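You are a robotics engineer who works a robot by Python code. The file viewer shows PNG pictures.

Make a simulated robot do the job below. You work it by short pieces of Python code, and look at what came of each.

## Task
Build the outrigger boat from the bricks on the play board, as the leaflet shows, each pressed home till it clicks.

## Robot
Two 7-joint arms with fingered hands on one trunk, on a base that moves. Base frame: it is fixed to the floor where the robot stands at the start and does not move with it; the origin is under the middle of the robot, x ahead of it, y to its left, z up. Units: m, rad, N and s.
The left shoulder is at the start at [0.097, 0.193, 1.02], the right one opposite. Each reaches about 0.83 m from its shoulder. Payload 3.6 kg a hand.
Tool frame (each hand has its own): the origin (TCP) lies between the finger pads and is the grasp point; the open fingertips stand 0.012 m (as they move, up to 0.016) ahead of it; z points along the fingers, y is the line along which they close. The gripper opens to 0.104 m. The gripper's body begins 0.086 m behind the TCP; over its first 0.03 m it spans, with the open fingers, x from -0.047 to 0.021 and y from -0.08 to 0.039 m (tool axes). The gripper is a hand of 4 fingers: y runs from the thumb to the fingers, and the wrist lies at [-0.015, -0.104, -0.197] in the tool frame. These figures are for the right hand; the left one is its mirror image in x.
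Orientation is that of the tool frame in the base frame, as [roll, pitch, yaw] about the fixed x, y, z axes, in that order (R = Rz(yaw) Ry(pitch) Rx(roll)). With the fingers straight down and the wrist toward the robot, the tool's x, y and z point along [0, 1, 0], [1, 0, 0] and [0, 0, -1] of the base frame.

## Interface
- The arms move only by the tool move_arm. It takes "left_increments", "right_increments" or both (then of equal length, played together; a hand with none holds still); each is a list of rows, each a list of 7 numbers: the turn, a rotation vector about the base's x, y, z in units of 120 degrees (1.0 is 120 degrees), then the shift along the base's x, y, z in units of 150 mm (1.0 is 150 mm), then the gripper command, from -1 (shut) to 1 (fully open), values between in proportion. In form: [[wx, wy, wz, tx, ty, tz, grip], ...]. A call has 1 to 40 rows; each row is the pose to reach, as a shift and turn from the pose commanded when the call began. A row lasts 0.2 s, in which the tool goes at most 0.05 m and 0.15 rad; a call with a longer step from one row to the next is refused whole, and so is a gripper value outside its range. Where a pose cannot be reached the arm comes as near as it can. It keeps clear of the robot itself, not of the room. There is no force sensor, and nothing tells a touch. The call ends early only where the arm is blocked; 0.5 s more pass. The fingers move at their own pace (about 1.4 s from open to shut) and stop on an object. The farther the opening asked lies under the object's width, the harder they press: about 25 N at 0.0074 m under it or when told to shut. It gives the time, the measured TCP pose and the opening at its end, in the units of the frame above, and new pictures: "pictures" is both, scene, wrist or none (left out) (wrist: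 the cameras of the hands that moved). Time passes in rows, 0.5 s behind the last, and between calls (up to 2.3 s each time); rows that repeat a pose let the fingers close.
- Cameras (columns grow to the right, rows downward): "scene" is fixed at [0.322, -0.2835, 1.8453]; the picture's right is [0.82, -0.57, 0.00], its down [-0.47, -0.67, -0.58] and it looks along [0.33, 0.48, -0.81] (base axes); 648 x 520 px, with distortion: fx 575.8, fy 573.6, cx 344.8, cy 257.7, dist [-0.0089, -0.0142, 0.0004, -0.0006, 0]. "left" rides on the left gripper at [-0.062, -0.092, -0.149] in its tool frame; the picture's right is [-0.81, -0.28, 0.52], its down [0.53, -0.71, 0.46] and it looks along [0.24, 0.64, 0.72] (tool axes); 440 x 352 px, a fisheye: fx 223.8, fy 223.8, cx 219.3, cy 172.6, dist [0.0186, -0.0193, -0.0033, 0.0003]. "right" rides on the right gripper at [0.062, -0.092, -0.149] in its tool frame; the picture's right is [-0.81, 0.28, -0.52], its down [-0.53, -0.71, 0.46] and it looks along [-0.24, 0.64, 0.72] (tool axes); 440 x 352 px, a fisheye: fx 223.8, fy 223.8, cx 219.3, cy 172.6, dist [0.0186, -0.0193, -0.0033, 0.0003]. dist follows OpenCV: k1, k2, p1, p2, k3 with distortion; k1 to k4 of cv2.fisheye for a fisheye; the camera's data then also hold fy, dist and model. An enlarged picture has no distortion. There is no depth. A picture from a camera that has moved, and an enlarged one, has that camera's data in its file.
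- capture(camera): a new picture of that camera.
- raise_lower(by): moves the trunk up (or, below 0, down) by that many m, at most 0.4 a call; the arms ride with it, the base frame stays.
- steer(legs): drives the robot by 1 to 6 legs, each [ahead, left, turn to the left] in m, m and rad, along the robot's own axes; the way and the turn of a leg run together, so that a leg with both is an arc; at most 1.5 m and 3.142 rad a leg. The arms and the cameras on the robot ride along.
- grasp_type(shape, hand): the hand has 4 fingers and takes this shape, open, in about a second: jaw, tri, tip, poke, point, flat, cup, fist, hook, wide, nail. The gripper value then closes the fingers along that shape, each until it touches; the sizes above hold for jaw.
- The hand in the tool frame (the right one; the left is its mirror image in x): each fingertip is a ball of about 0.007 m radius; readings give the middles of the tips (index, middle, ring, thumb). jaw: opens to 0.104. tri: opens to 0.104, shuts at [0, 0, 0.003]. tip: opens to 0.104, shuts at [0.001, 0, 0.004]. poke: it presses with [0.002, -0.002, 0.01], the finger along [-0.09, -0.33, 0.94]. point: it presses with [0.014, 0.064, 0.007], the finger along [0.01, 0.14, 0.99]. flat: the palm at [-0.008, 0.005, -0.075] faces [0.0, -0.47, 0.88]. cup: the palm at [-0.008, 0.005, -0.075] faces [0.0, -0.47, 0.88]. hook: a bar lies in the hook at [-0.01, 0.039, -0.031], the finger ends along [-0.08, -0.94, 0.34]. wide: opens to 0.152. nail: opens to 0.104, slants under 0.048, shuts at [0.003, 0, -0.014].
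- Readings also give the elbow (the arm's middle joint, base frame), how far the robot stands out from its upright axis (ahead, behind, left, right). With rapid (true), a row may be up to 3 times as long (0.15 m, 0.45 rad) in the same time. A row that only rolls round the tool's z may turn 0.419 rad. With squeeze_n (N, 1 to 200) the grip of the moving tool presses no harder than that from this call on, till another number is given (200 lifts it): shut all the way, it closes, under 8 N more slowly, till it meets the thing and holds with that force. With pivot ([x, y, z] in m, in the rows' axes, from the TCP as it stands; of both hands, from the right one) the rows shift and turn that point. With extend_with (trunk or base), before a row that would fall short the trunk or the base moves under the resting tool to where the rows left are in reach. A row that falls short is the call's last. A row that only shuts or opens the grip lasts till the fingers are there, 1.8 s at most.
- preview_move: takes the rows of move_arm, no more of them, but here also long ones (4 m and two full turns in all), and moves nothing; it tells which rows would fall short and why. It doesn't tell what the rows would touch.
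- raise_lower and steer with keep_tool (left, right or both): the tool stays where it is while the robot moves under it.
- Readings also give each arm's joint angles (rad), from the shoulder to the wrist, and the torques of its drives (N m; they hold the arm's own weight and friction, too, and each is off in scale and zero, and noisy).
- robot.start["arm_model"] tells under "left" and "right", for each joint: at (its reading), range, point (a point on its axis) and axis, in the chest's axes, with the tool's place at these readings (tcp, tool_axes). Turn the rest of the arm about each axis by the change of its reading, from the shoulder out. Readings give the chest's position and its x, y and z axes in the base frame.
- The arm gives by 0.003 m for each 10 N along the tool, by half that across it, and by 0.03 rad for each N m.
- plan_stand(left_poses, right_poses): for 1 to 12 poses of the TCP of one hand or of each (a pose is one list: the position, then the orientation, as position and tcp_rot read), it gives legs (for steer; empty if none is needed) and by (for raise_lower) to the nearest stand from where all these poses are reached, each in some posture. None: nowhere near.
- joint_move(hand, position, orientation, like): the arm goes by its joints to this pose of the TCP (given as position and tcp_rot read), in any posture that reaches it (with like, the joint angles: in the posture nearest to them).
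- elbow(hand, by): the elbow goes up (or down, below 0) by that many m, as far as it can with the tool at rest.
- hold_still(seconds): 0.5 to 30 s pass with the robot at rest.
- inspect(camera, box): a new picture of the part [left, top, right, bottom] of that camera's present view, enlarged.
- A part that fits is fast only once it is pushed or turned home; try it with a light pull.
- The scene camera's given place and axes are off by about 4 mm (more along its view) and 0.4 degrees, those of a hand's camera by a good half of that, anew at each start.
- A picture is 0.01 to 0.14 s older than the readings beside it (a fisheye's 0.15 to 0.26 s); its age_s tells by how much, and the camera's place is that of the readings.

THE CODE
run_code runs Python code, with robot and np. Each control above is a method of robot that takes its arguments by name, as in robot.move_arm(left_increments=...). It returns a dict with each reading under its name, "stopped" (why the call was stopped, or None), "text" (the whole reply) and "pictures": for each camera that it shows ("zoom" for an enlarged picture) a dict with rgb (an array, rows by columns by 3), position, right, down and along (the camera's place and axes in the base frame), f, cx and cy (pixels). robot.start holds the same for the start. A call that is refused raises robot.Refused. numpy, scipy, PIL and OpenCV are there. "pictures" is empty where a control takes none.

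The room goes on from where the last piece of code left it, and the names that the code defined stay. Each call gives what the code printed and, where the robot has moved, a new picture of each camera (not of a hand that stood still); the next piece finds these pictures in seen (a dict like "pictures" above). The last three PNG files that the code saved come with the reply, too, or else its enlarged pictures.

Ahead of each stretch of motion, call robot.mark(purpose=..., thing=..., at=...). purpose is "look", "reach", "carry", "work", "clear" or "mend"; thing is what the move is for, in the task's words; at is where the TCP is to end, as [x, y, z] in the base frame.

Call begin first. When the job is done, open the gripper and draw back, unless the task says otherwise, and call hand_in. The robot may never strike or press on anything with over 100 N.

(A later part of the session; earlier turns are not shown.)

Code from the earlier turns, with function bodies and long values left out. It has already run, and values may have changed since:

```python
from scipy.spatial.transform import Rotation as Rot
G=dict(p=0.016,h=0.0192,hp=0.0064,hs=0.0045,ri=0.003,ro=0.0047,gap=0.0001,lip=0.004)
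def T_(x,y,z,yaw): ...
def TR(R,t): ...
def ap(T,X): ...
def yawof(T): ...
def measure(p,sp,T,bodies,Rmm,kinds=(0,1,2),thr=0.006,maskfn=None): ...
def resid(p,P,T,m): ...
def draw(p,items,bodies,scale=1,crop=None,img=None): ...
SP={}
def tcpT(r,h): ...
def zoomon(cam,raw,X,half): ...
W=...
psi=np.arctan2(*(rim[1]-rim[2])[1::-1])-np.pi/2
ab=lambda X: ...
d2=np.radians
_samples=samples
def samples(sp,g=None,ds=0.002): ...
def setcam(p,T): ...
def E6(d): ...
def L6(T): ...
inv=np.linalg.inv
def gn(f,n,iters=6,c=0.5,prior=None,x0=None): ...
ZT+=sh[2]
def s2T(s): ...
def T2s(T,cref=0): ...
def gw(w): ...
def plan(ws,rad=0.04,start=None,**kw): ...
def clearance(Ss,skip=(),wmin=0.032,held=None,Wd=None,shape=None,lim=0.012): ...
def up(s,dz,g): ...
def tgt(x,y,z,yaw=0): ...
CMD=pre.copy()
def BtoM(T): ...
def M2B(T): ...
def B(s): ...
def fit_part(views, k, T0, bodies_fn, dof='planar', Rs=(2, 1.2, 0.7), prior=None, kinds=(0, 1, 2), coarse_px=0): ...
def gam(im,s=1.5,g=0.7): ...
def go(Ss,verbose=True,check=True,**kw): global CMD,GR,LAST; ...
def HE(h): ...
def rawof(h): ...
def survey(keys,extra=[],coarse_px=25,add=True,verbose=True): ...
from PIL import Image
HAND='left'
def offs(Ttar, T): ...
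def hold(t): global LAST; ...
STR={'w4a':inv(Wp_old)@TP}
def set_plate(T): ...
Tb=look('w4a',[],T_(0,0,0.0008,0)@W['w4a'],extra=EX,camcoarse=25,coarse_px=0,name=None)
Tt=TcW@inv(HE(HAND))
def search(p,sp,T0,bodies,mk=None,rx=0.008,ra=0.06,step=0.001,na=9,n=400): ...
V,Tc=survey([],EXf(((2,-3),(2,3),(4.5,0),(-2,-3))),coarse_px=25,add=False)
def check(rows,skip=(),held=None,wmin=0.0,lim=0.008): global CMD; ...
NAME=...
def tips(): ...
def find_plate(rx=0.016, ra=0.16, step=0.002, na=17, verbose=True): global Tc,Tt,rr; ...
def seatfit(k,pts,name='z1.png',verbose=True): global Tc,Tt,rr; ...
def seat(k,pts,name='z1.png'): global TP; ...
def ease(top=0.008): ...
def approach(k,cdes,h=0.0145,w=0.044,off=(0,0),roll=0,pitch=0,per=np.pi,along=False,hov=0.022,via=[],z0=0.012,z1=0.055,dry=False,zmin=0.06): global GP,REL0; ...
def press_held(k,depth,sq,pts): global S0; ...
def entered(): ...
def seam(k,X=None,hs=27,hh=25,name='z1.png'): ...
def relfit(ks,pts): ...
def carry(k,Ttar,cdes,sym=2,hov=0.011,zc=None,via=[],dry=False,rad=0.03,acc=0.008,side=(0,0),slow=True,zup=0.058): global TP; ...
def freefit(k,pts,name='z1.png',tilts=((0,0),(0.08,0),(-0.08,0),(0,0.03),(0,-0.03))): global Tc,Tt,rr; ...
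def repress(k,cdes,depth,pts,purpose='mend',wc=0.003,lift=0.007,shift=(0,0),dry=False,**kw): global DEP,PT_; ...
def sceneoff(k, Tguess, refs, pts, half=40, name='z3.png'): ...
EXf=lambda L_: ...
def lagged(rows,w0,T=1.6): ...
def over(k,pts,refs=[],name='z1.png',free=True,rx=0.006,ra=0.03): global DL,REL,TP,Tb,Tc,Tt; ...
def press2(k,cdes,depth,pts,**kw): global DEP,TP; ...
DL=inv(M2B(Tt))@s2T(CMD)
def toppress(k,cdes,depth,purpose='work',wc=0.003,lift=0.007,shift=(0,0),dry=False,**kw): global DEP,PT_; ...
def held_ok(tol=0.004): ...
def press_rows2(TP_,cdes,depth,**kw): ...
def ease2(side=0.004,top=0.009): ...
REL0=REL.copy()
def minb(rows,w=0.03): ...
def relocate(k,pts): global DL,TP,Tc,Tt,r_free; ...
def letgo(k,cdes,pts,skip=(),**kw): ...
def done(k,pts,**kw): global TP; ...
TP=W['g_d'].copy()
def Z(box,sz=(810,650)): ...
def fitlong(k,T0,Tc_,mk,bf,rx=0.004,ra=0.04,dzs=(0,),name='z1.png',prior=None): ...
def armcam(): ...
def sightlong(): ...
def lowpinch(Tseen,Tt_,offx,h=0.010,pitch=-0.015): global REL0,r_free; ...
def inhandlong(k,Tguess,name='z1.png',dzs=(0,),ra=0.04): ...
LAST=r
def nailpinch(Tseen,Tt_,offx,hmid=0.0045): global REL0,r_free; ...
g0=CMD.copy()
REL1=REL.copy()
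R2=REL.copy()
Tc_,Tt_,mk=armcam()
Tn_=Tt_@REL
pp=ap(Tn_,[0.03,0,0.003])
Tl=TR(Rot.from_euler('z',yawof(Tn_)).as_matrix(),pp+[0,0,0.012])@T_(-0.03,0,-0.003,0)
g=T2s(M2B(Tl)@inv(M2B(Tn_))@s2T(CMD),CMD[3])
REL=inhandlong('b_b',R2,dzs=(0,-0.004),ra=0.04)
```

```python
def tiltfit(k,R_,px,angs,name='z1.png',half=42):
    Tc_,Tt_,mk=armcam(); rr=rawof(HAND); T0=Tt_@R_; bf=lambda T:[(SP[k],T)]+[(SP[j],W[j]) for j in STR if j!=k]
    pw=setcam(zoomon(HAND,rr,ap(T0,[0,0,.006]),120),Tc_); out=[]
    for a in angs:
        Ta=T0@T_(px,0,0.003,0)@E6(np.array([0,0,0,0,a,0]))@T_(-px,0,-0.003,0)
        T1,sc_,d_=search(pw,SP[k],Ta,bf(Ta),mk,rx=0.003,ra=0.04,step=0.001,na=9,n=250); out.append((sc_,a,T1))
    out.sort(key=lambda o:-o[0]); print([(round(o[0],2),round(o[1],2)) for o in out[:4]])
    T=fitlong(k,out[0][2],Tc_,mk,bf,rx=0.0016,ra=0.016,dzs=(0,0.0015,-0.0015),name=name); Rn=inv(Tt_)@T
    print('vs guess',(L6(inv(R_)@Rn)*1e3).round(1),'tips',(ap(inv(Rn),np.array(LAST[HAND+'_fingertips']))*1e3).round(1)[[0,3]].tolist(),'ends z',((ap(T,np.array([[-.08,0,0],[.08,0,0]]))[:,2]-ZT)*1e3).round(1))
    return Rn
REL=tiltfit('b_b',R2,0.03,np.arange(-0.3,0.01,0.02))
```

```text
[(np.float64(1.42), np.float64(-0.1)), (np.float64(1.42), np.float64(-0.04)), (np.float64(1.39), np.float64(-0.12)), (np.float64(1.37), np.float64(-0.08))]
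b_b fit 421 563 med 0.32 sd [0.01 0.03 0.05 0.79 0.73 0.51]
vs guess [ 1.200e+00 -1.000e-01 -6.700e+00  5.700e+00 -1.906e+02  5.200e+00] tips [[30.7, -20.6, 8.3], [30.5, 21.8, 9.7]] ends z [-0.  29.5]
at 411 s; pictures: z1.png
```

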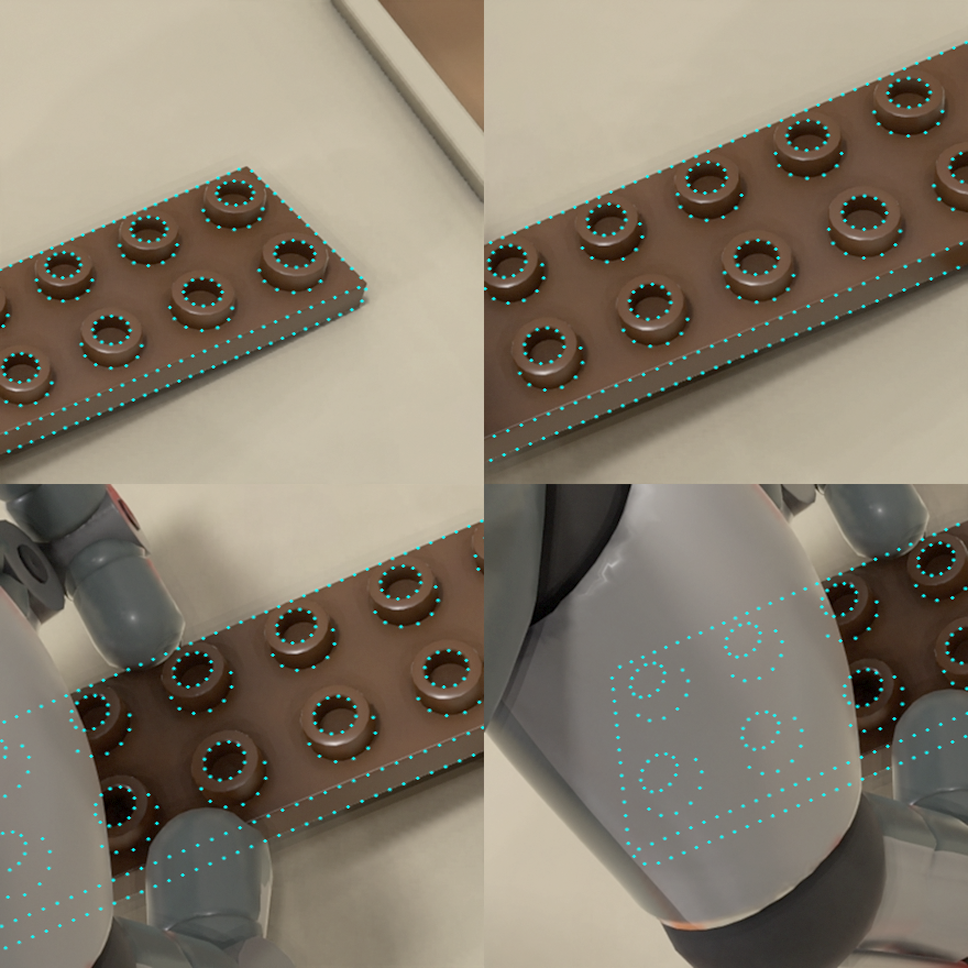

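```python
Tc_,Tt_,mk=armcam(); Tn_=Tt_@REL
print(ab(ap(Tn_,np.array([[-.08,0,0],[.03,0,0],[.08,0,0]]))),np.degrees(yawof(Tn_)-psi))
# orange brick as the hand camera sees it
vs=[(setcam(zoomon(HAND,rawof(HAND),ap(W['o4'],[0,0,.01]),55),Tc_),mk)]
T0,sc_,d_=search(vs[0][0],SP['o4'],W['o4'],[(SP['o4'],W['o4'])],mk,rx=0.004,ra=0.04,step=0.0007,na=5); print('o4',d_,sc_)
stud=ap(W['o4'],[0.024,-0.008,0.0235]); print(ab(stud))
def propT(yawdeg,u=0.068,lat=-0.003,tilt=None):
    e=ap(Tn_,[-0.08,0,0]); t=np.arcsin(Tn_[2,0]) if tilt is None else tilt; yw=psi+d2(yawdeg)
    Rz=Rot.from_euler('z',yw-yawof(Tn_)).as_matrix(); R_=Rz@Tn_[:3,:3]@Rot.from_rotvec([0,np.arcsin(Tn_[2,0])-t,0]).as_matrix()
    d=R_@[0.08+u,-lat,0]; far=np.r_[stud[:2]-d[:2],e[2]]; return TR(R_,far+R_@[0.08,0,0])
for yd in(106,112):
    Ta=propT(yd); Tb_=propT(yd,tilt=np.arcsin(0.0228/0.144))
    ga=T2s(M2B(Ta)@inv(M2B(Tn_))@s2T(CMD),CMD[3]); gb=T2s(M2B(Tb_)@inv(M2B(Tn_))@s2T(CMD),CMD[3])
    rows=plan([np.r_[ga,-1]],vmax=0.014,acc=0.004); print(yd,len(rows),((ga-CMD)*1e3).round(0),((gb-ga)*1e3).round(1),check(np.vstack([rows,np.r_[gb,-1]]))[2],ap(inv(Ta),ap(W['o4'],np.array([[.032,.016,.019],[.032,-.016,.019],[.024,-.008,.0235],[.024,.008,.0235]]))).round(4).tolist())
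    SHAPE='tri'; Wd=dict(W); Wd['b_b']=Tb_
    s=T2s(Tb_@T_(0.04,0,0.0068,0)@s2T(np.r_[0,0,0,-np.pi/2,0,0]),CMD[3]); print(np.degrees(s[3]-psi),s[4:],clearance([np.r_[s,gw(0.043)]],Wd=Wd,lim=0.015),check(plan([np.r_[B(s),0]]))[2]); SHAPE='nail'
```

```text
[[0.7429 0.0359]
 [0.7194 0.1414]
 [0.7087 0.1894]] 102.58198788555967
o4 [ 0.0009 -0.0005  0.    ] 1.6661229602858902
[[0.6365 0.1995]]
106 9 [-73.  12.  -0.  60.  -0.   0.] [  0.1  -0.3  -2.9   0.2 -26.7  -0.3] every row is in reach [[0.0705, -0.022, -0.0087], [0.0558, 0.0063, -0.0062], [0.0673, 0.003, -0.0037], [0.0746, -0.0112, -0.005]]
16.014938789516652 [0.1590037  0.00959634] {'b_b': 5.3} every row is in reach
112 9 [-69.  14.  -0. 164.  -0.   0.] [  0.2  -0.3  -2.9   0.2 -26.7  -0.3] every row is in reach [[0.0679, -0.0223, -0.0082], [0.0562, 0.0074, -0.0063], [0.0673, 0.003, -0.0037], [0.0731, -0.0119, -0.0047]]
22.01493878951666 [0.1590037  0.00959634] {'o4': 15.0, 'b_b': 5.2} every row is in reach
at 411 s; pictures: scene, 1954_zoom.png
```

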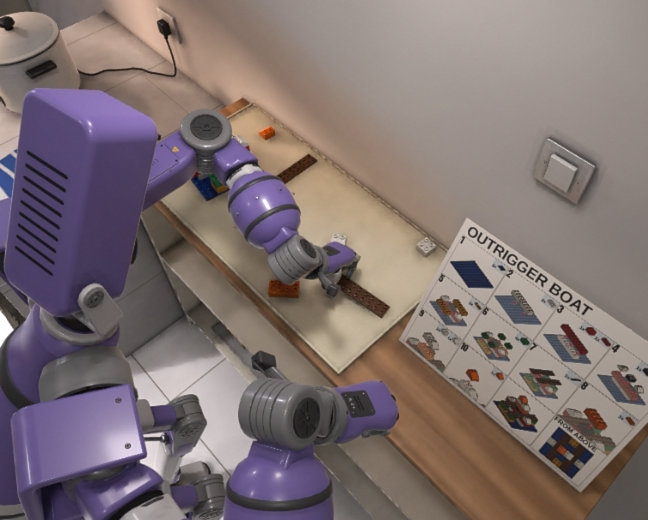

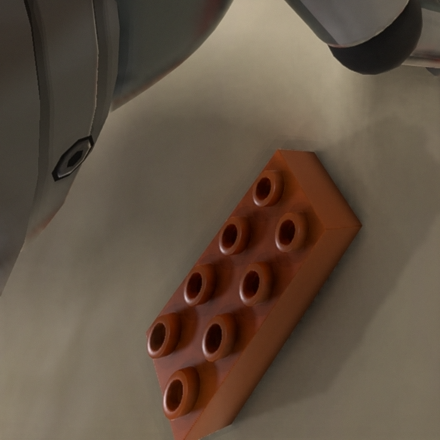

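```python
Ta=propT(110); Tb_=propT(110,tilt=np.arcsin(0.0228/0.144))
ga=T2s(M2B(Ta)@inv(M2B(Tn_))@s2T(CMD),CMD[3]); gb=T2s(M2B(Tb_)@inv(M2B(Tn_))@s2T(CMD),CMD[3])
rows=list(plan([np.r_[ga,-1]],vmax=0.014,acc=0.004))+[np.r_[ga+(gb-ga)*f,-1] for f in(0.5,0.9,1,1,1)]
robot.mark(purpose='mend',thing=NAME['b_b'],at=[float(v) for v in gb[:3]])
go(rows); print(tips())
R3=REL.copy(); REL=tiltfit('b_b',R3,0.03,np.arange(-0.06,0.061,0.03))
Tc_,Tt_,mk=armcam(); Tn_=Tt_@REL; print(ap(inv(Tn_),ap(W['o4'],np.array([[.032,.016,.019],[.032,-.016,.019],[.024,-.008,.0235],[.024,.008,.0235]]))).round(4).tolist())
```

```text
n 14 err [-0.3  0.8  1.   0.   4.2  0.1] w 0.0262 stop None q [2.14, 0.54, -1.84, 2.19, 0.88, -1.78, 2.41] el z 1.0801
[[-2.8, 20.3, -13.3], [8.2, -3.3, -57.5], [-2.7, -22.0, -15.2]]
[(np.float64(1.3), np.float64(0.06)), (np.float64(1.24), np.float64(0.03)), (np.float64(1.2), np.float64(0.0)), (np.float64(1.14), np.float64(-0.03))]
b_b fit 232 525 med 0.79 sd [0.02 0.05 0.08 1.31 1.38 0.8 ]
vs guess [   1.8    2.4    2.5 -151.4    8.7   -0.8] tips [[28.0, -23.6, 3.2], [28.6, 18.1, 10.4]] ends z [ 3.6 29. ]
[[0.066, -0.0236, -0.0113], [0.0532, 0.005, -0.0051], [0.0643, 0.0006, -0.0029], [0.0707, -0.0137, -0.006]]
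at 414 s; pictures: scene, left, z1.png
```

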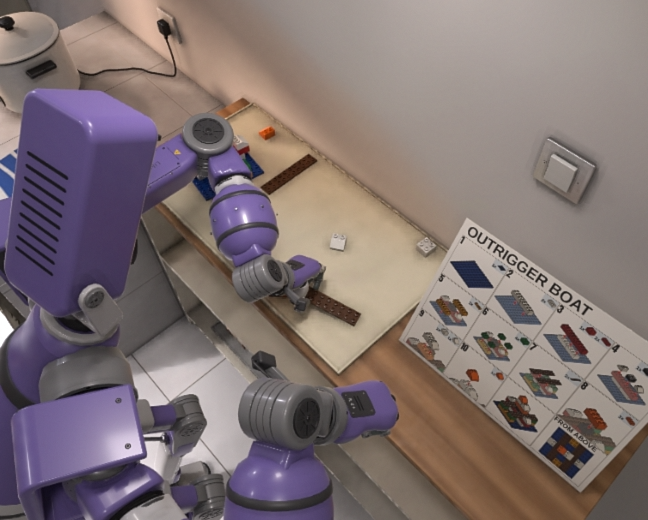

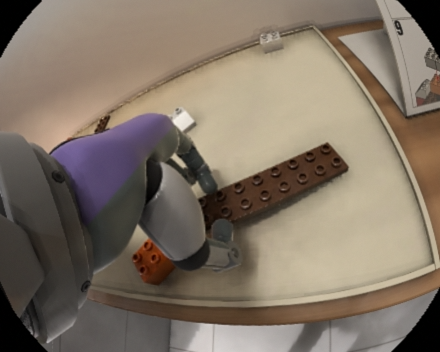

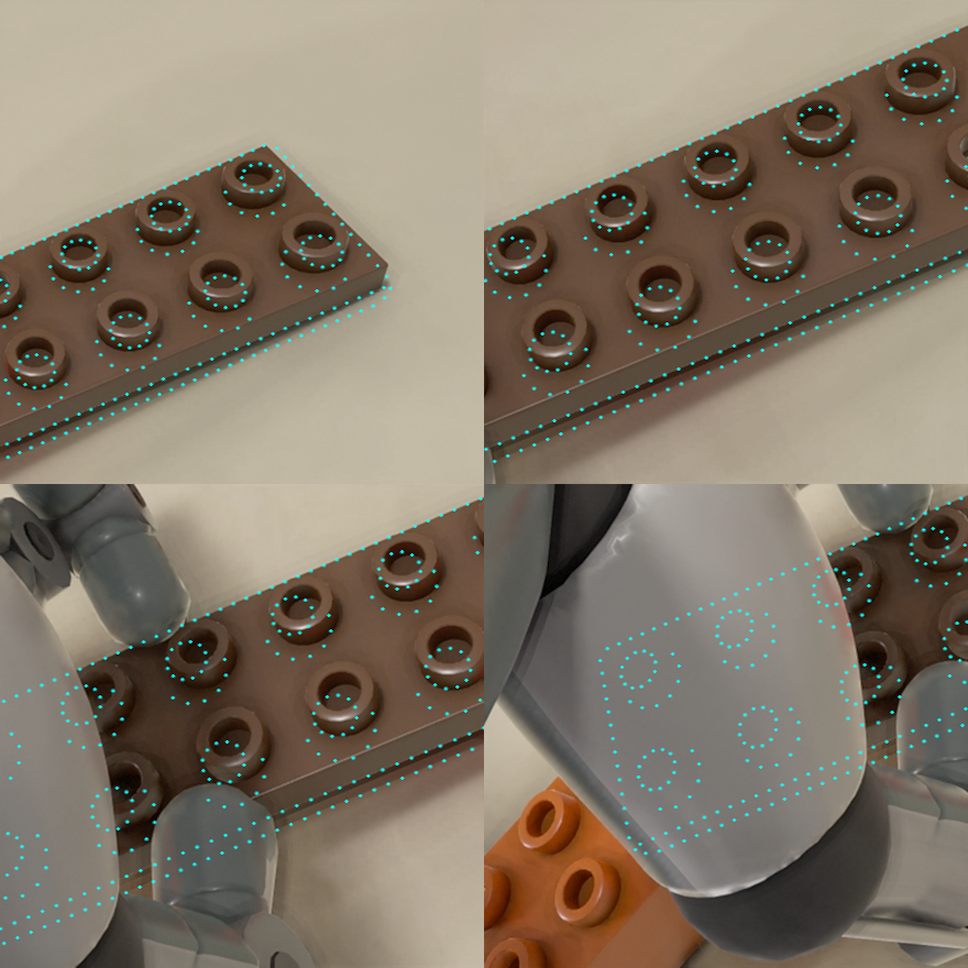

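```python
def fitlong(k,T0,Tc_,mk,bf,rx=0.004,ra=0.04,dzs=(0,),name='z1.png',prior=None,starts=()):
    rr=rawof(HAND)
    pw=setcam(zoomon(HAND,rr,ap(T0,[0,0,.006]),110),Tc_)
    vs=[(setcam(zoomon(HAND,rr,ap(T0,[x,0,.006]),42),Tc_),mk) for x in(-0.06,-0.02,0.02,0.06)]
    cands=[T0]+list(starts); best=None
    for dz in dzs:
        Ta=T_(0,0,dz,0)@T0; cands.append(search(pw,SP[k],Ta,bf(Ta),mk,rx=rx,ra=ra,step=0.0008,na=2*int(ra/0.008)+1,n=500)[0])
    for T1 in cands:
        T,sd,r_=fit_part(vs,k,T1,bf,dof='free',Rs=(2.5,1.8,1.2,.7),prior=prior); q=(abs(r_)<0.6).sum()
        if best is None or q>best[0]: best=(q,T,r_,sd)
        if q>0.7*len(r_) and len(r_)>300: break
    q,T,r_,sd=best; print(k,'fit',q,len(r_),'med %.2f'%np.median(abs(r_)),'sd',(sd*1e3).round(2))
    global FITQ; FITQ=np.median(abs(r_))
    if name:
        im=[draw(v[0],[(SP[k],T)],bf(T),1) for v in vs]; Image.fromarray(gam(np.vstack([np.hstack(im[:2]),np.hstack(im[2:])]),1.1)).save(name)
    return T
REL=inhandlong('b_b',R3)
Tc_,Tt_,mk=armcam(); Tn_=Tt_@REL; print(ap(inv(Tn_),ap(W['o4'],np.array([[.032,.016,.019],[.032,-.016,.019],[.024,-.008,.0235],[.024,.008,.0235]]))).round(4).tolist())
seam('o4',X=ap(Tn_,[0.06,0,0]),name='z2.png',hs=35,hh=60)
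```

```text
b_b fit 411 573 med 0.35 sd [0.01 0.03 0.05 0.8  0.72 0.49]
in hand vs guess [-0.  -0.   0.3 -0.3  5.2  1. ] tips [[29.7, -20.6, 8.9], [52.0, 3.9, 48.0], [30.4, 21.8, 9.6]] ends z [ 0.8 26.7]
[[0.0677, -0.0228, -0.0056], [0.0549, 0.0065, -0.0038], [0.0661, 0.0024, -0.001], [0.0725, -0.0122, -0.0019]]
at 414 s; pictures: z1.png, z2.png
```

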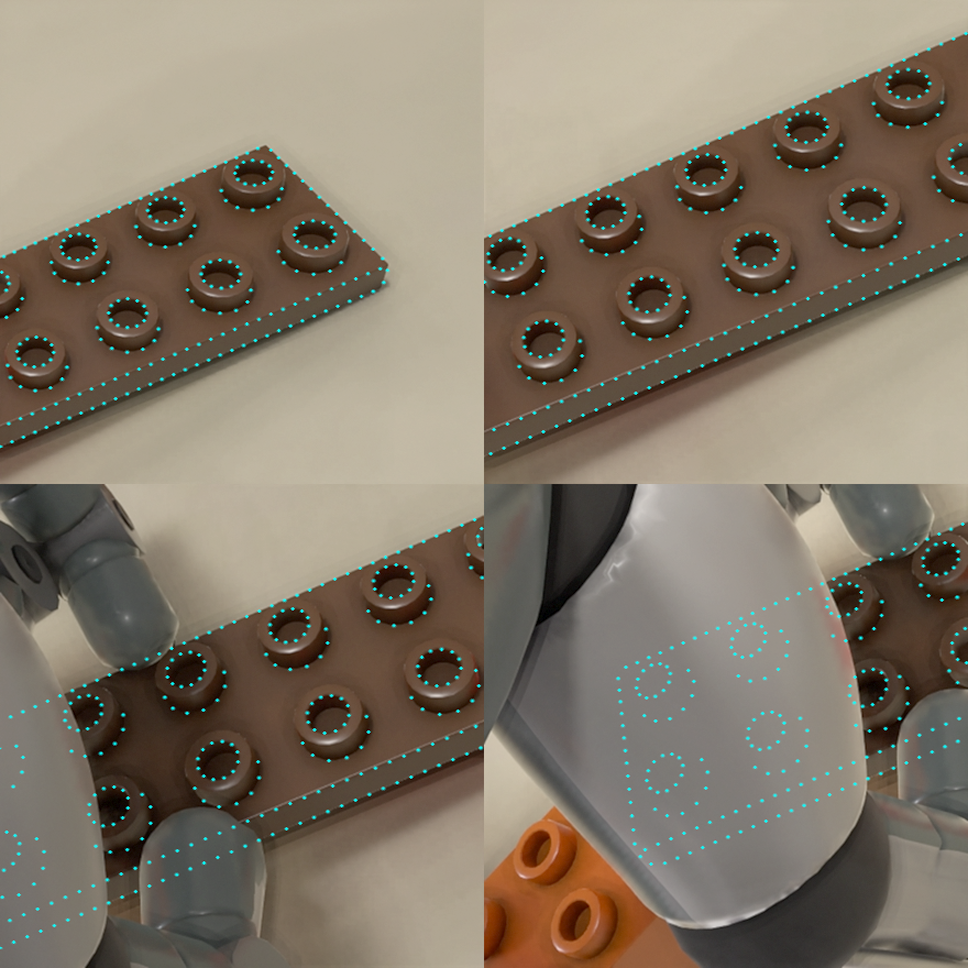

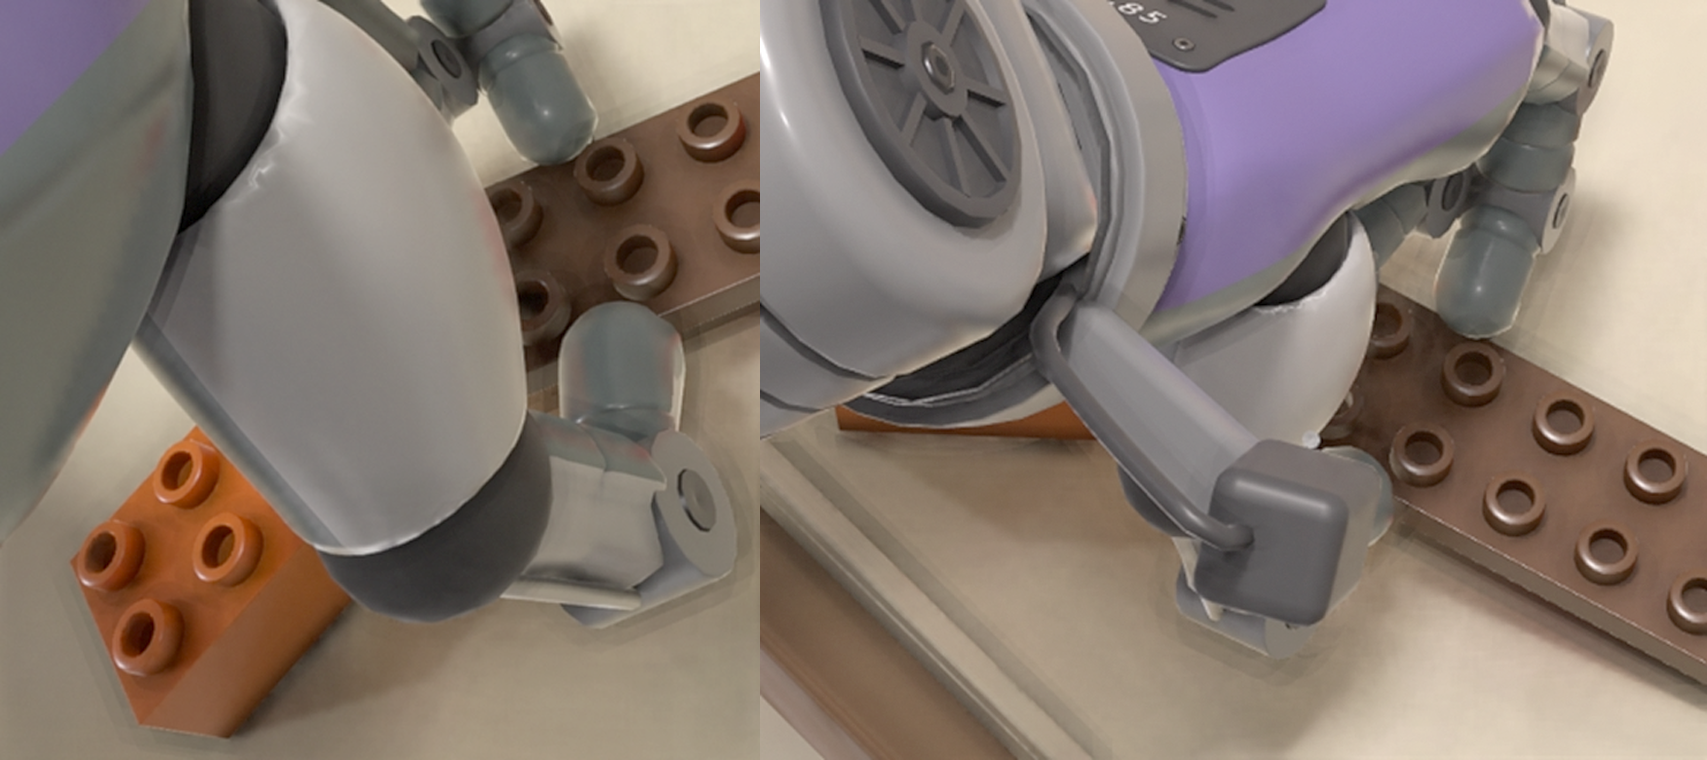

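```python
def tri_pose(Tp,u,h): return Tp@T_(u,0,h,0)@s2T(np.r_[0,0,0,-np.pi/2,0,-0.018])
gh=T2s(M2B(tri_pose(Tn_,0.04,0.0068+0.017))@inv(M2B(Tt_))@s2T(CMD),CMD[3]); print(((gh-CMD)*1e3).round(1))
c0=up(CMD,-0.0008,-1); w=gw(0.044)
rows=[c0,up(c0,0,w)]+[np.r_[c0[:6]+(gh-c0[:6])*f,gg] for f,gg in((0.12,w),(0.35,w),(0.62,0.2),(0.86,0.6),(1,1))]
robot.mark(purpose='mend',thing=NAME['b_b'],at=[float(v) for v in gh[:3]])
go(rows,squeeze_n=5)
r=robot.grasp_type(shape='tri',hand='left'); LAST=r; SHAPE='tri'; GR=1.0
go([up(CMD,0,gw(0.043))],squeeze_n=200); print(tips())
Tc_,Tt_,mk=armcam(); Tseen=fitlong('b_b',Tn_,Tc_,mk,lambda T:[(SP['b_b'],T)],dzs=(0,-0.002))
print((L6(inv(Tn_)@Tseen)*1e3).round(1),'ends z',((ap(Tseen,np.array([[-.08,0,0],[.08,0,0]]))[:,2]-ZT)*1e3).round(1),'tips',(ap(inv(Tseen)@Tt_,np.array(LAST[HAND+'_fingertips']))*1e3).round(1)[[0,1,3]].tolist())
```

```text
[ -3.4   5.6  30.4   6.8 266.7   6. ]
n 7 err [ 0.8 -1.1  1.  -1.7 -5.5  3.1] w 0.0927 stop None q [2.33, 0.4, -1.93, 2.05, 1.22, -1.8, 2.28] el z 1.1385
n 1 err [ 0.7 -0.7  1.  -1.7 -7.5  3.1] w 0.042 stop None q [2.33, 0.4, -1.92, 2.05, 1.22, -1.8, 2.28] el z 1.1385
[[-9.2, 29.4, 3.8], [9.2, 30.0, 3.6], [-0.5, -29.2, 3.3]]
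b_b fit 593 756 med 0.26 sd [0.01 0.02 0.03 0.78 0.66 0.4 ]
[ 0.4 -0.1 -0.1 -8.7  0.6  0.4] ends z [ 0.9 26.7] tips [[31.2, -29.7, 20.2], [49.6, -30.4, 20.3], [40.0, 28.8, 20.3]]
at 420 s; pictures: scene, left, z1.png
```

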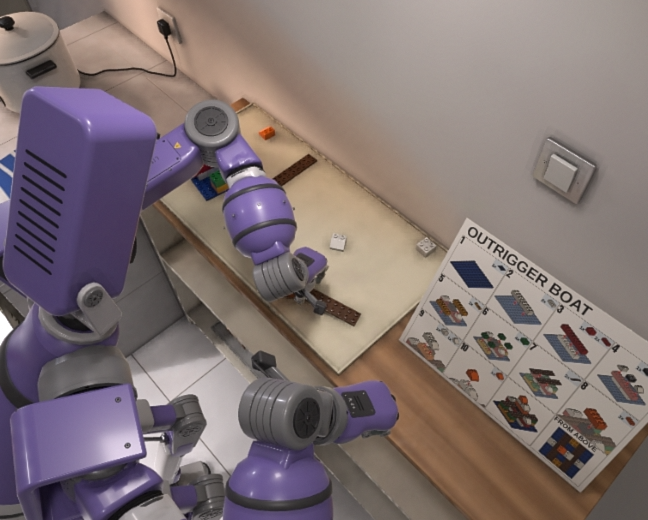

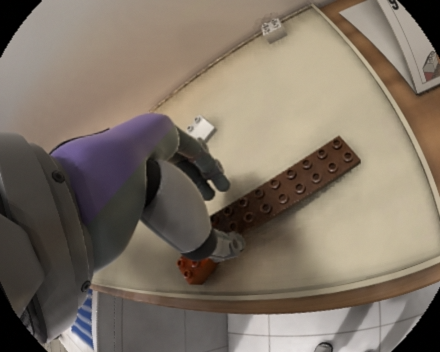

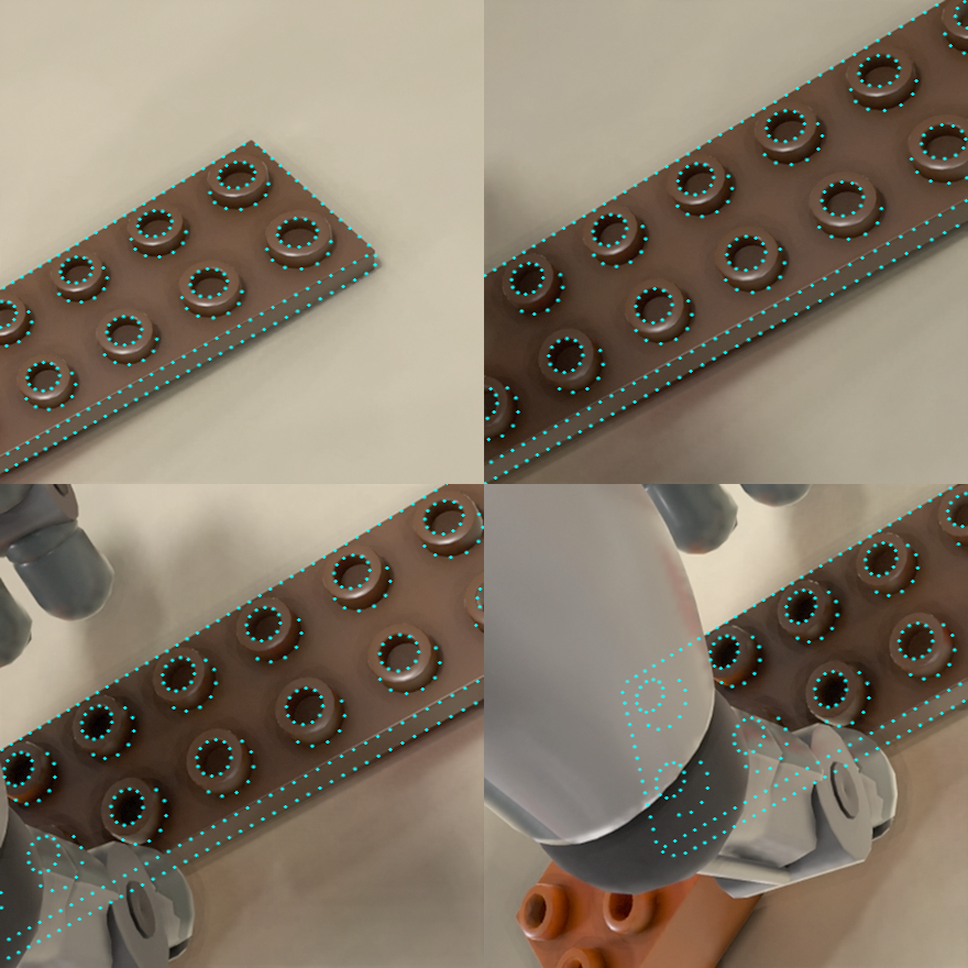

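```python
def tripinch(Tseen,Tt_,u=0.04,h=0.0068):
    global REL0
    Tg_=tri_pose(Tseen,u,h); g=T2s(M2B(Tg_)@inv(M2B(Tt_))@s2T(CMD),CMD[3]); REL0=inv(Tg_)@Tseen; w=gw(0.043)
    print('delta',((g-CMD)*1e3).round(1))
    rows=[np.r_[CMD+(g-CMD)*f,w] for f in(0.3,0.65,0.9,1.0,1.0)]+[up(g,0,-1)]*5
    robot.mark(purpose='reach',thing=NAME[GP['k']],at=[float(v) for v in g[:3]])
    go(rows,squeeze_n=5); print(tips())
tripinch(Tseen,Tt_)
REL=inhandlong('b_b',REL0,ra=0.06)
```

```text
delta [ -1.4   1.8 -16.8   1.8   7.9 -12.7]
n 10 err [ 1.3  0.1  0.   0.4 -1.4 -0.2] w 0.0281 stop None q [2.37, 0.36, -2.02, 2.05, 1.23, -1.73, 2.33] el z 1.1474
[[-7.9, 21.7, 3.8], [8.4, 21.6, 4.0], [0.0, -20.7, 2.3]]
b_b fit 467 633 med 0.35 sd [0.01 0.02 0.03 0.75 0.63 0.44]
in hand vs guess [-0.2 -0.6  1.2  4.2 -2.8  2.7] tips [[32.2, -21.2, 2.2], [48.5, -21.2, 2.0], [40.2, 21.2, 2.8]] ends z [ 1.9 28.5]
at 422 s; pictures: scene, left, z1.png
```

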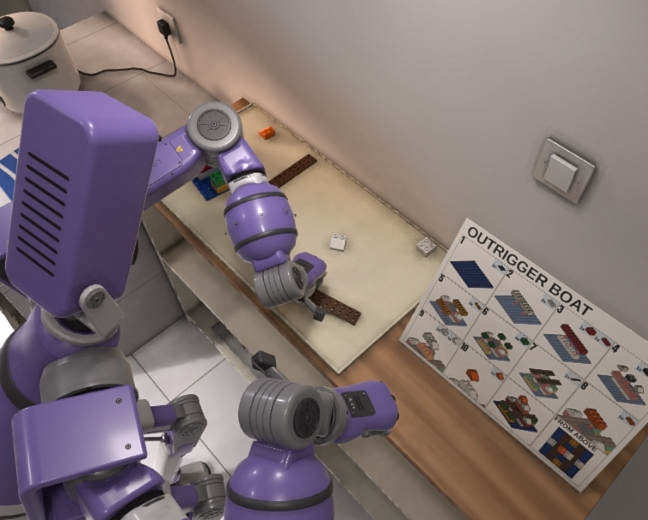

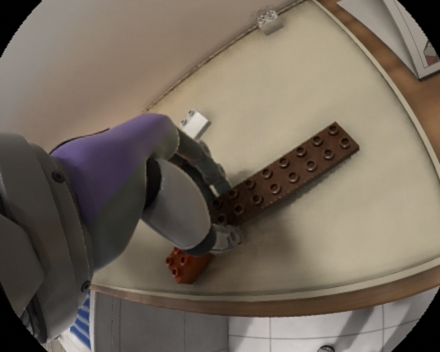

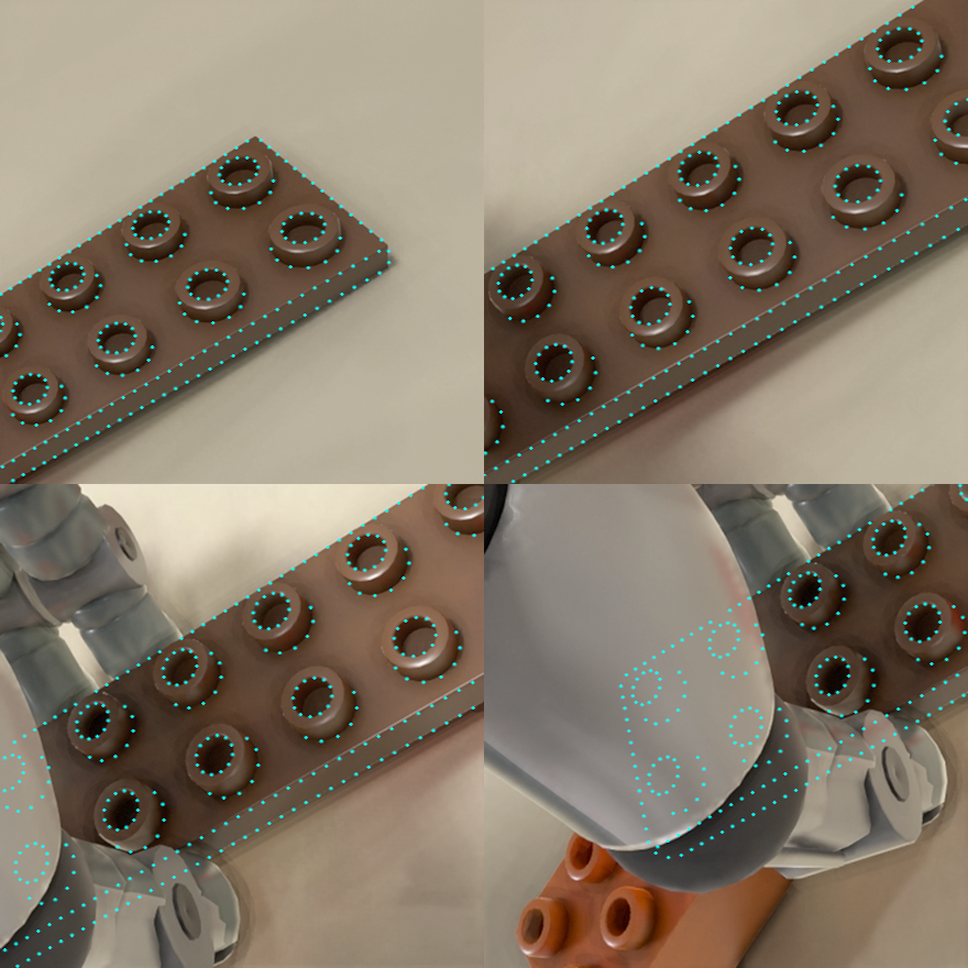

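```python
def fitgeom(k,T0,vs,keys,bf):
    sp=SP[k]; G0_=dict(G); x=np.zeros(6+len(keys))
    def Gof(x): 
        g=dict(G0_); 
        for i,kk in enumerate(keys): g[kk]=G0_[kk]+x[6+i]
        return g
    for Rmm in(1.5,1.0,0.7):
        T=T0@E6(x[:6]); G.update(Gof(x)); ms=[(p,measure(p,sp,T,bf(T),Rmm,maskfn=mk)) for p,mk in vs]; n0=len(samples(sp)[0]); G.update(G0_)
        w=np.concatenate([m['w'] for _,m in ms])
        def f(x):
            P=_samples(sp,Gof(x))[0]; assert len(P)==n0
            return np.concatenate([resid(p,P,T0@E6(x[:6]),m) for p,m in ms]),w
        x,Cv,r=gn(f,len(x),c=0.6,prior=[.004]*3+[.1]*3+[.002]*len(keys),x0=x)
    print(k,'pose',(x[:6]*1e3).round(2),{kk:(round(Gof(x)[kk]*1e3,2),round(float(np.sqrt(Cv[6+i,6+i]))*1e3,2)) for i,kk in enumerate(keys)},'med %.2f'%np.median(abs(r)),len(r))
    return T0@E6(x[:6])
Tc_,Tt_,mk=armcam(); Tn_=Tt_@REL; rr=rawof(HAND)
vs=[(setcam(zoomon(HAND,rr,ap(Tn_,[x,0,.006]),42),Tc_),mk) for x in(-0.06,-0.02,0.02)]
try: fitgeom('b_b',Tn_,vs,['hp','hs','ri','ro','gap'],lambda T:[(SP['b_b'],T)])
except Exception as e: print('err',repr(e)); G.update({'p': 0.016, 'h': 0.0189, 'hp': 0.006, 'hs': 0.0043, 'ri': 0.00286, 'ro': 0.0047, 'gap': 0.00025, 'lip': 0.0065})
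Image.fromarray(gam(draw(vs[0][0],[(SP['b_b'],Tn_)],[(SP['b_b'],Tn_)],3),1)).save('z1.png')
```

```text
b_b pose [-0.01 -0.05 -0.34 -1.71  0.78  0.05] {'hp': (np.float64(6.4), 0.03), 'hs': (np.float64(4.14), 0.02), 'ri': (np.float64(2.92), 0.01), 'ro': (np.float64(4.7), 2.0), 'gap': (np.float64(0.34), 0.01)} med 0.11 577
at 422 s; pictures: z1.png
```

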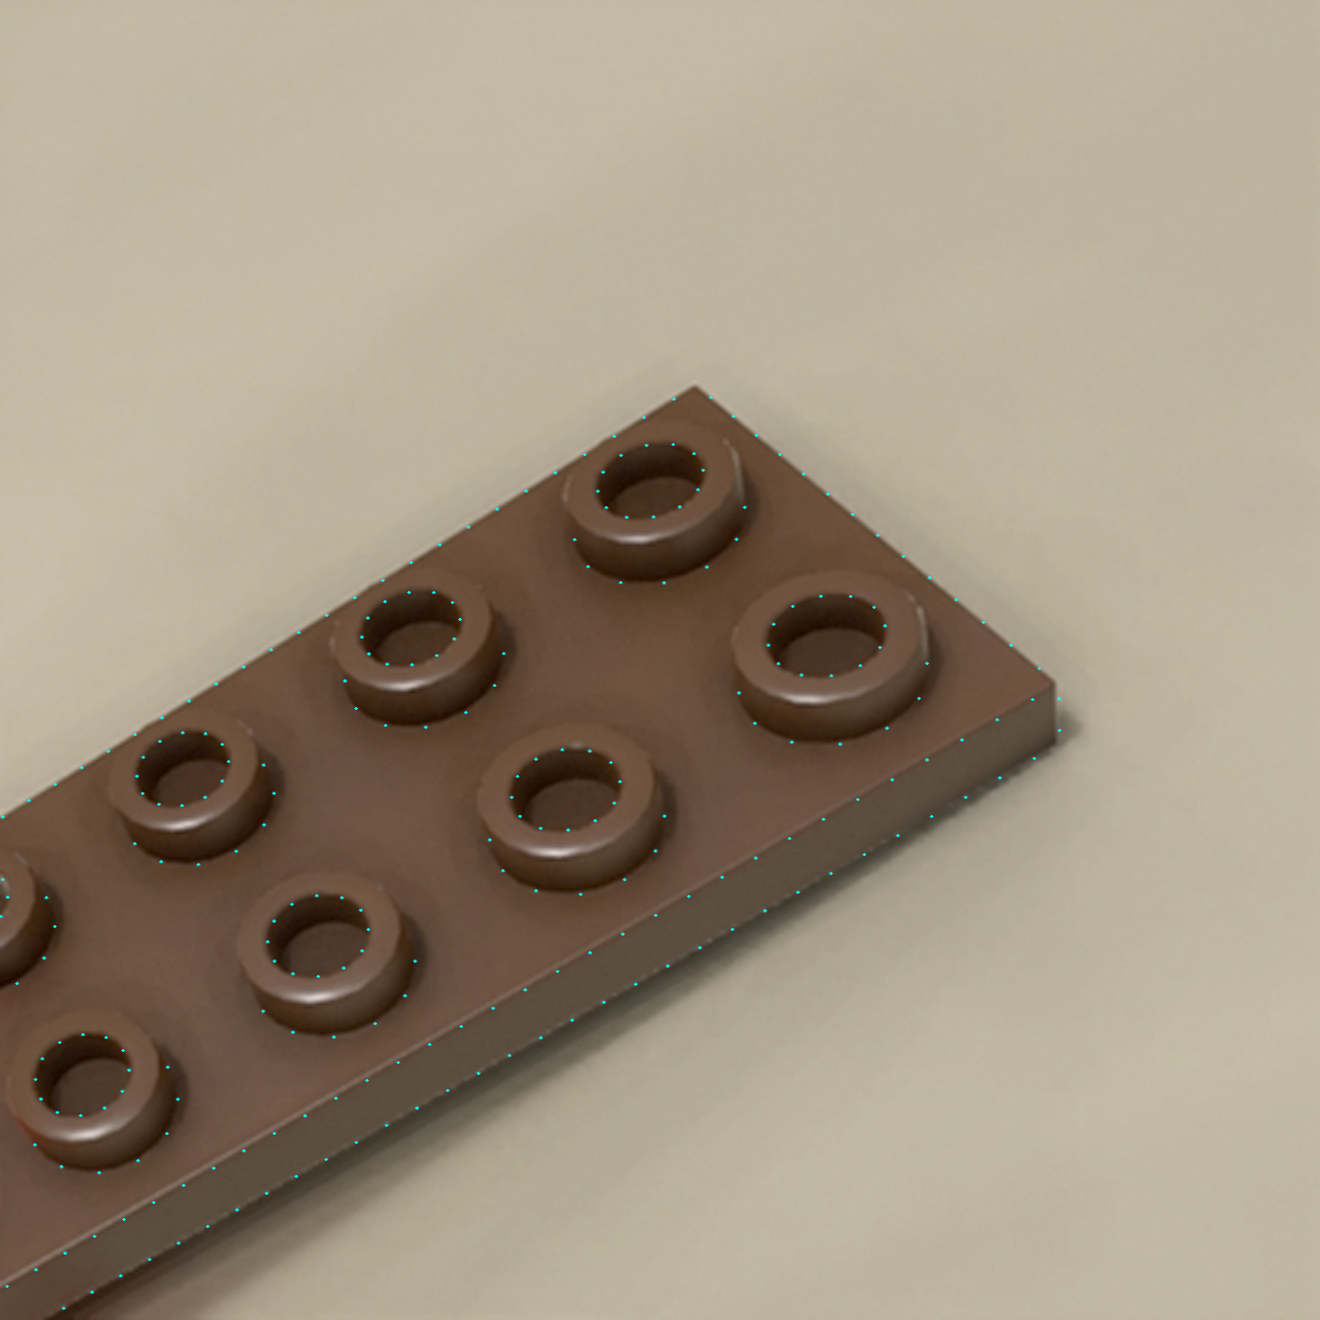

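```python
G.update(hp=0.0064,h=0.0192,hs=0.00414,ri=0.00292,gap=0.0003); HPL=0.0064
for k in STR: STR[k]=T_(0,0,0.0002,0)@STR[k]
set_plate(T_(0,0,-0.0002,0)@W['plate'])
REL=inhandlong('b_b',REL,name=None); R1=REL.copy()
Tc_,Tt_,mk=armcam(); Tn_=Tt_@REL
pp=ap(Tn_,[0.04,0,0.003]); Tl=TR(Rot.from_euler('z',yawof(Tn_)).as_matrix(),pp+[0,0,0.016])@T_(-0.04,0,-0.003,0)
g=T2s(M2B(Tl)@inv(M2B(Tn_))@s2T(CMD),CMD[3]); g[4]=CMD[4]+(g[4]-CMD[4])*0.5
rows=[]
for f,u in((0,.15),(.1,.4),(.45,.7),(.85,.92),(1,1),(1,1),(1,1)):
    o=np.r_[CMD+(g-CMD)*f,-1]; o[2]=CMD[2]+(g[2]-CMD[2])*u; rows.append(o)
robot.mark(purpose='carry',thing=NAME['b_b'],at=[float(v) for v in g[:3]])
go(rows); print(tips())
REL=inhandlong('b_b',R1,dzs=(0,-0.002))
```

```text
b_b fit 583 640 med 0.14 sd [0.01 0.02 0.03 0.66 0.6  0.41]
in hand vs guess [-0.  -0.1 -0.3  0.7  0.1  0.4] tips [[32.2, -21.2, 2.6], [48.5, -21.2, 2.4], [40.2, 21.2, 3.1]] ends z [ 1.6 28.1]
n 7 err [-0.2 -0.1  0.2  1.4  1.9  2.8] w 0.0285 stop None q [2.4, 0.41, -1.99, 2.12, 1.21, -1.73, 2.38] el z 1.1541
[[-7.9, 21.7, 3.8], [7.6, 21.8, 4.0], [0.0, -20.7, 2.3]]
b_b fit 511 640 med 0.16 sd [0.01 0.02 0.03 0.67 0.6  0.42]
in hand vs guess [  0.1  -0.   -0.4   6.7 -12.2  -2.3] tips [[32.2, -21.1, 2.8], [47.7, -21.2, 2.3], [40.1, 21.3, 2.9]] ends z [24.9 40.7]
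at 424 s; pictures: scene, left, z1.png
```

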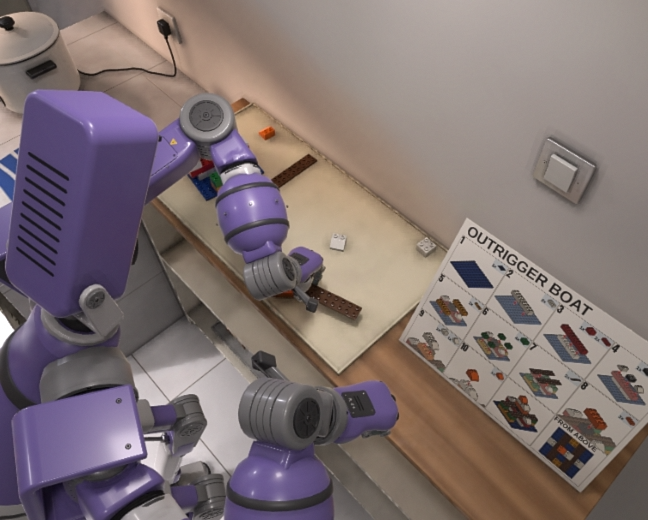

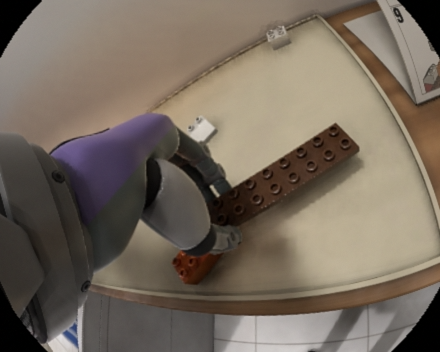

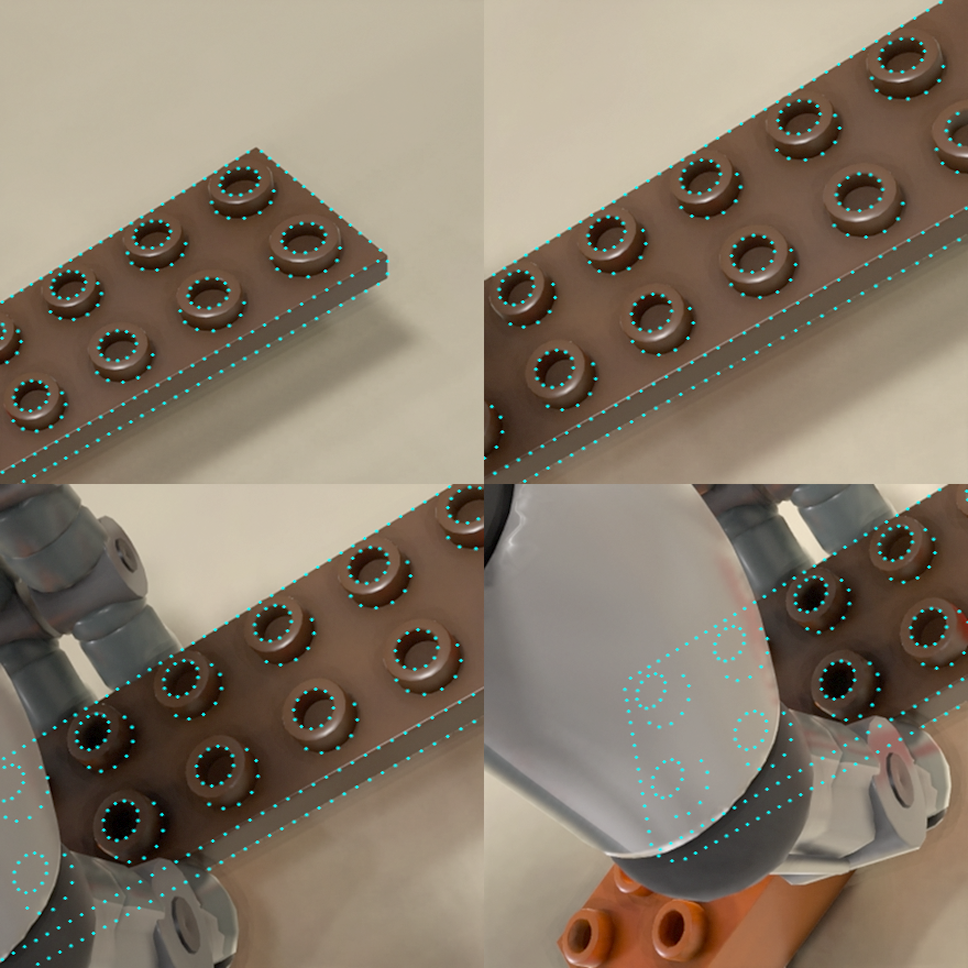

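```python
def slotT(dx,z,th,dy=0): return TP@T_(dy,-dx,z,0)@E6(np.array([0,0,0,-th,0,0]))
def overlong(k,pts,free=True,name='z1.png'):
    global Tb,REL,DL,TP,Tc,Tt
    rel=inv(W['plate'])@TP; Wk=W[k].copy()
    REL=inhandlong(k,REL,name=name,ra=0.024); W[k]=BtoM(tcpT(LAST,'left'))@REL
    try:
        if free: find_plate(rx=0.006,ra=0.03,step=0.0015,na=5); TP=W['plate']@rel
        V,Tc=survey([],EXf(pts),coarse_px=25,add=False)
    finally: W[k]=Wk
    Tt=Tc@inv(HE(HAND)); Tb=Tt@REL; print('OFF',offs(TP,Tb).round(1))
    if free: DL=inv(M2B(Tt))@s2T(CMD)
TP=tgt(2,0,2,np.pi/2); Tt_hov=slotT(0.001,0,0.1); TP0=TP.copy()
carry('b_b',Tt_hov,-7,sym=1,hov=0.029,zup=0.085,zc=0.105,slow=False,acc=0.006); TP=TP0
PT=((-4,-4),(-4,3),(-2,-2),(-2,2),'k2','sC','g_a','y6a','r4a')
overlong('b_b',PT)
```

```text
c -8 tilt [ -15. -130.] 23 {'k2': 6.3, 'sA': 7.7} every row is in reach
n 23 err [-0.1 -0.   1.2  3.8 -0.3 -0.7] w 0.0285 stop None q [2.52, 1.92, -1.87, 1.72, 1.44, -0.86, 0.04] el z 1.0511
b_b fit 569 641 med 0.17 sd [0.01 0.02 0.03 0.67 0.59 0.41]
in hand vs guess [-0.2 -0.1 -0.3  1.  -7.9  1. ] tips [[32.4, -21.0, 2.8], [47.8, -21.1, 2.2], [40.3, 21.4, 2.8]] ends z [73.5 74.8]
plate moved [ 0.5  0.  -0. ] score 1.44
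survey med 0.33 2038 vs pred [-0.   0.6  1.   1.1  0.5 -0.7]
OFF [   1.4    1.4   28.6    7.  -101.7    1.5]
at 428 s; pictures: scene, left, z1.png, z2.png
```

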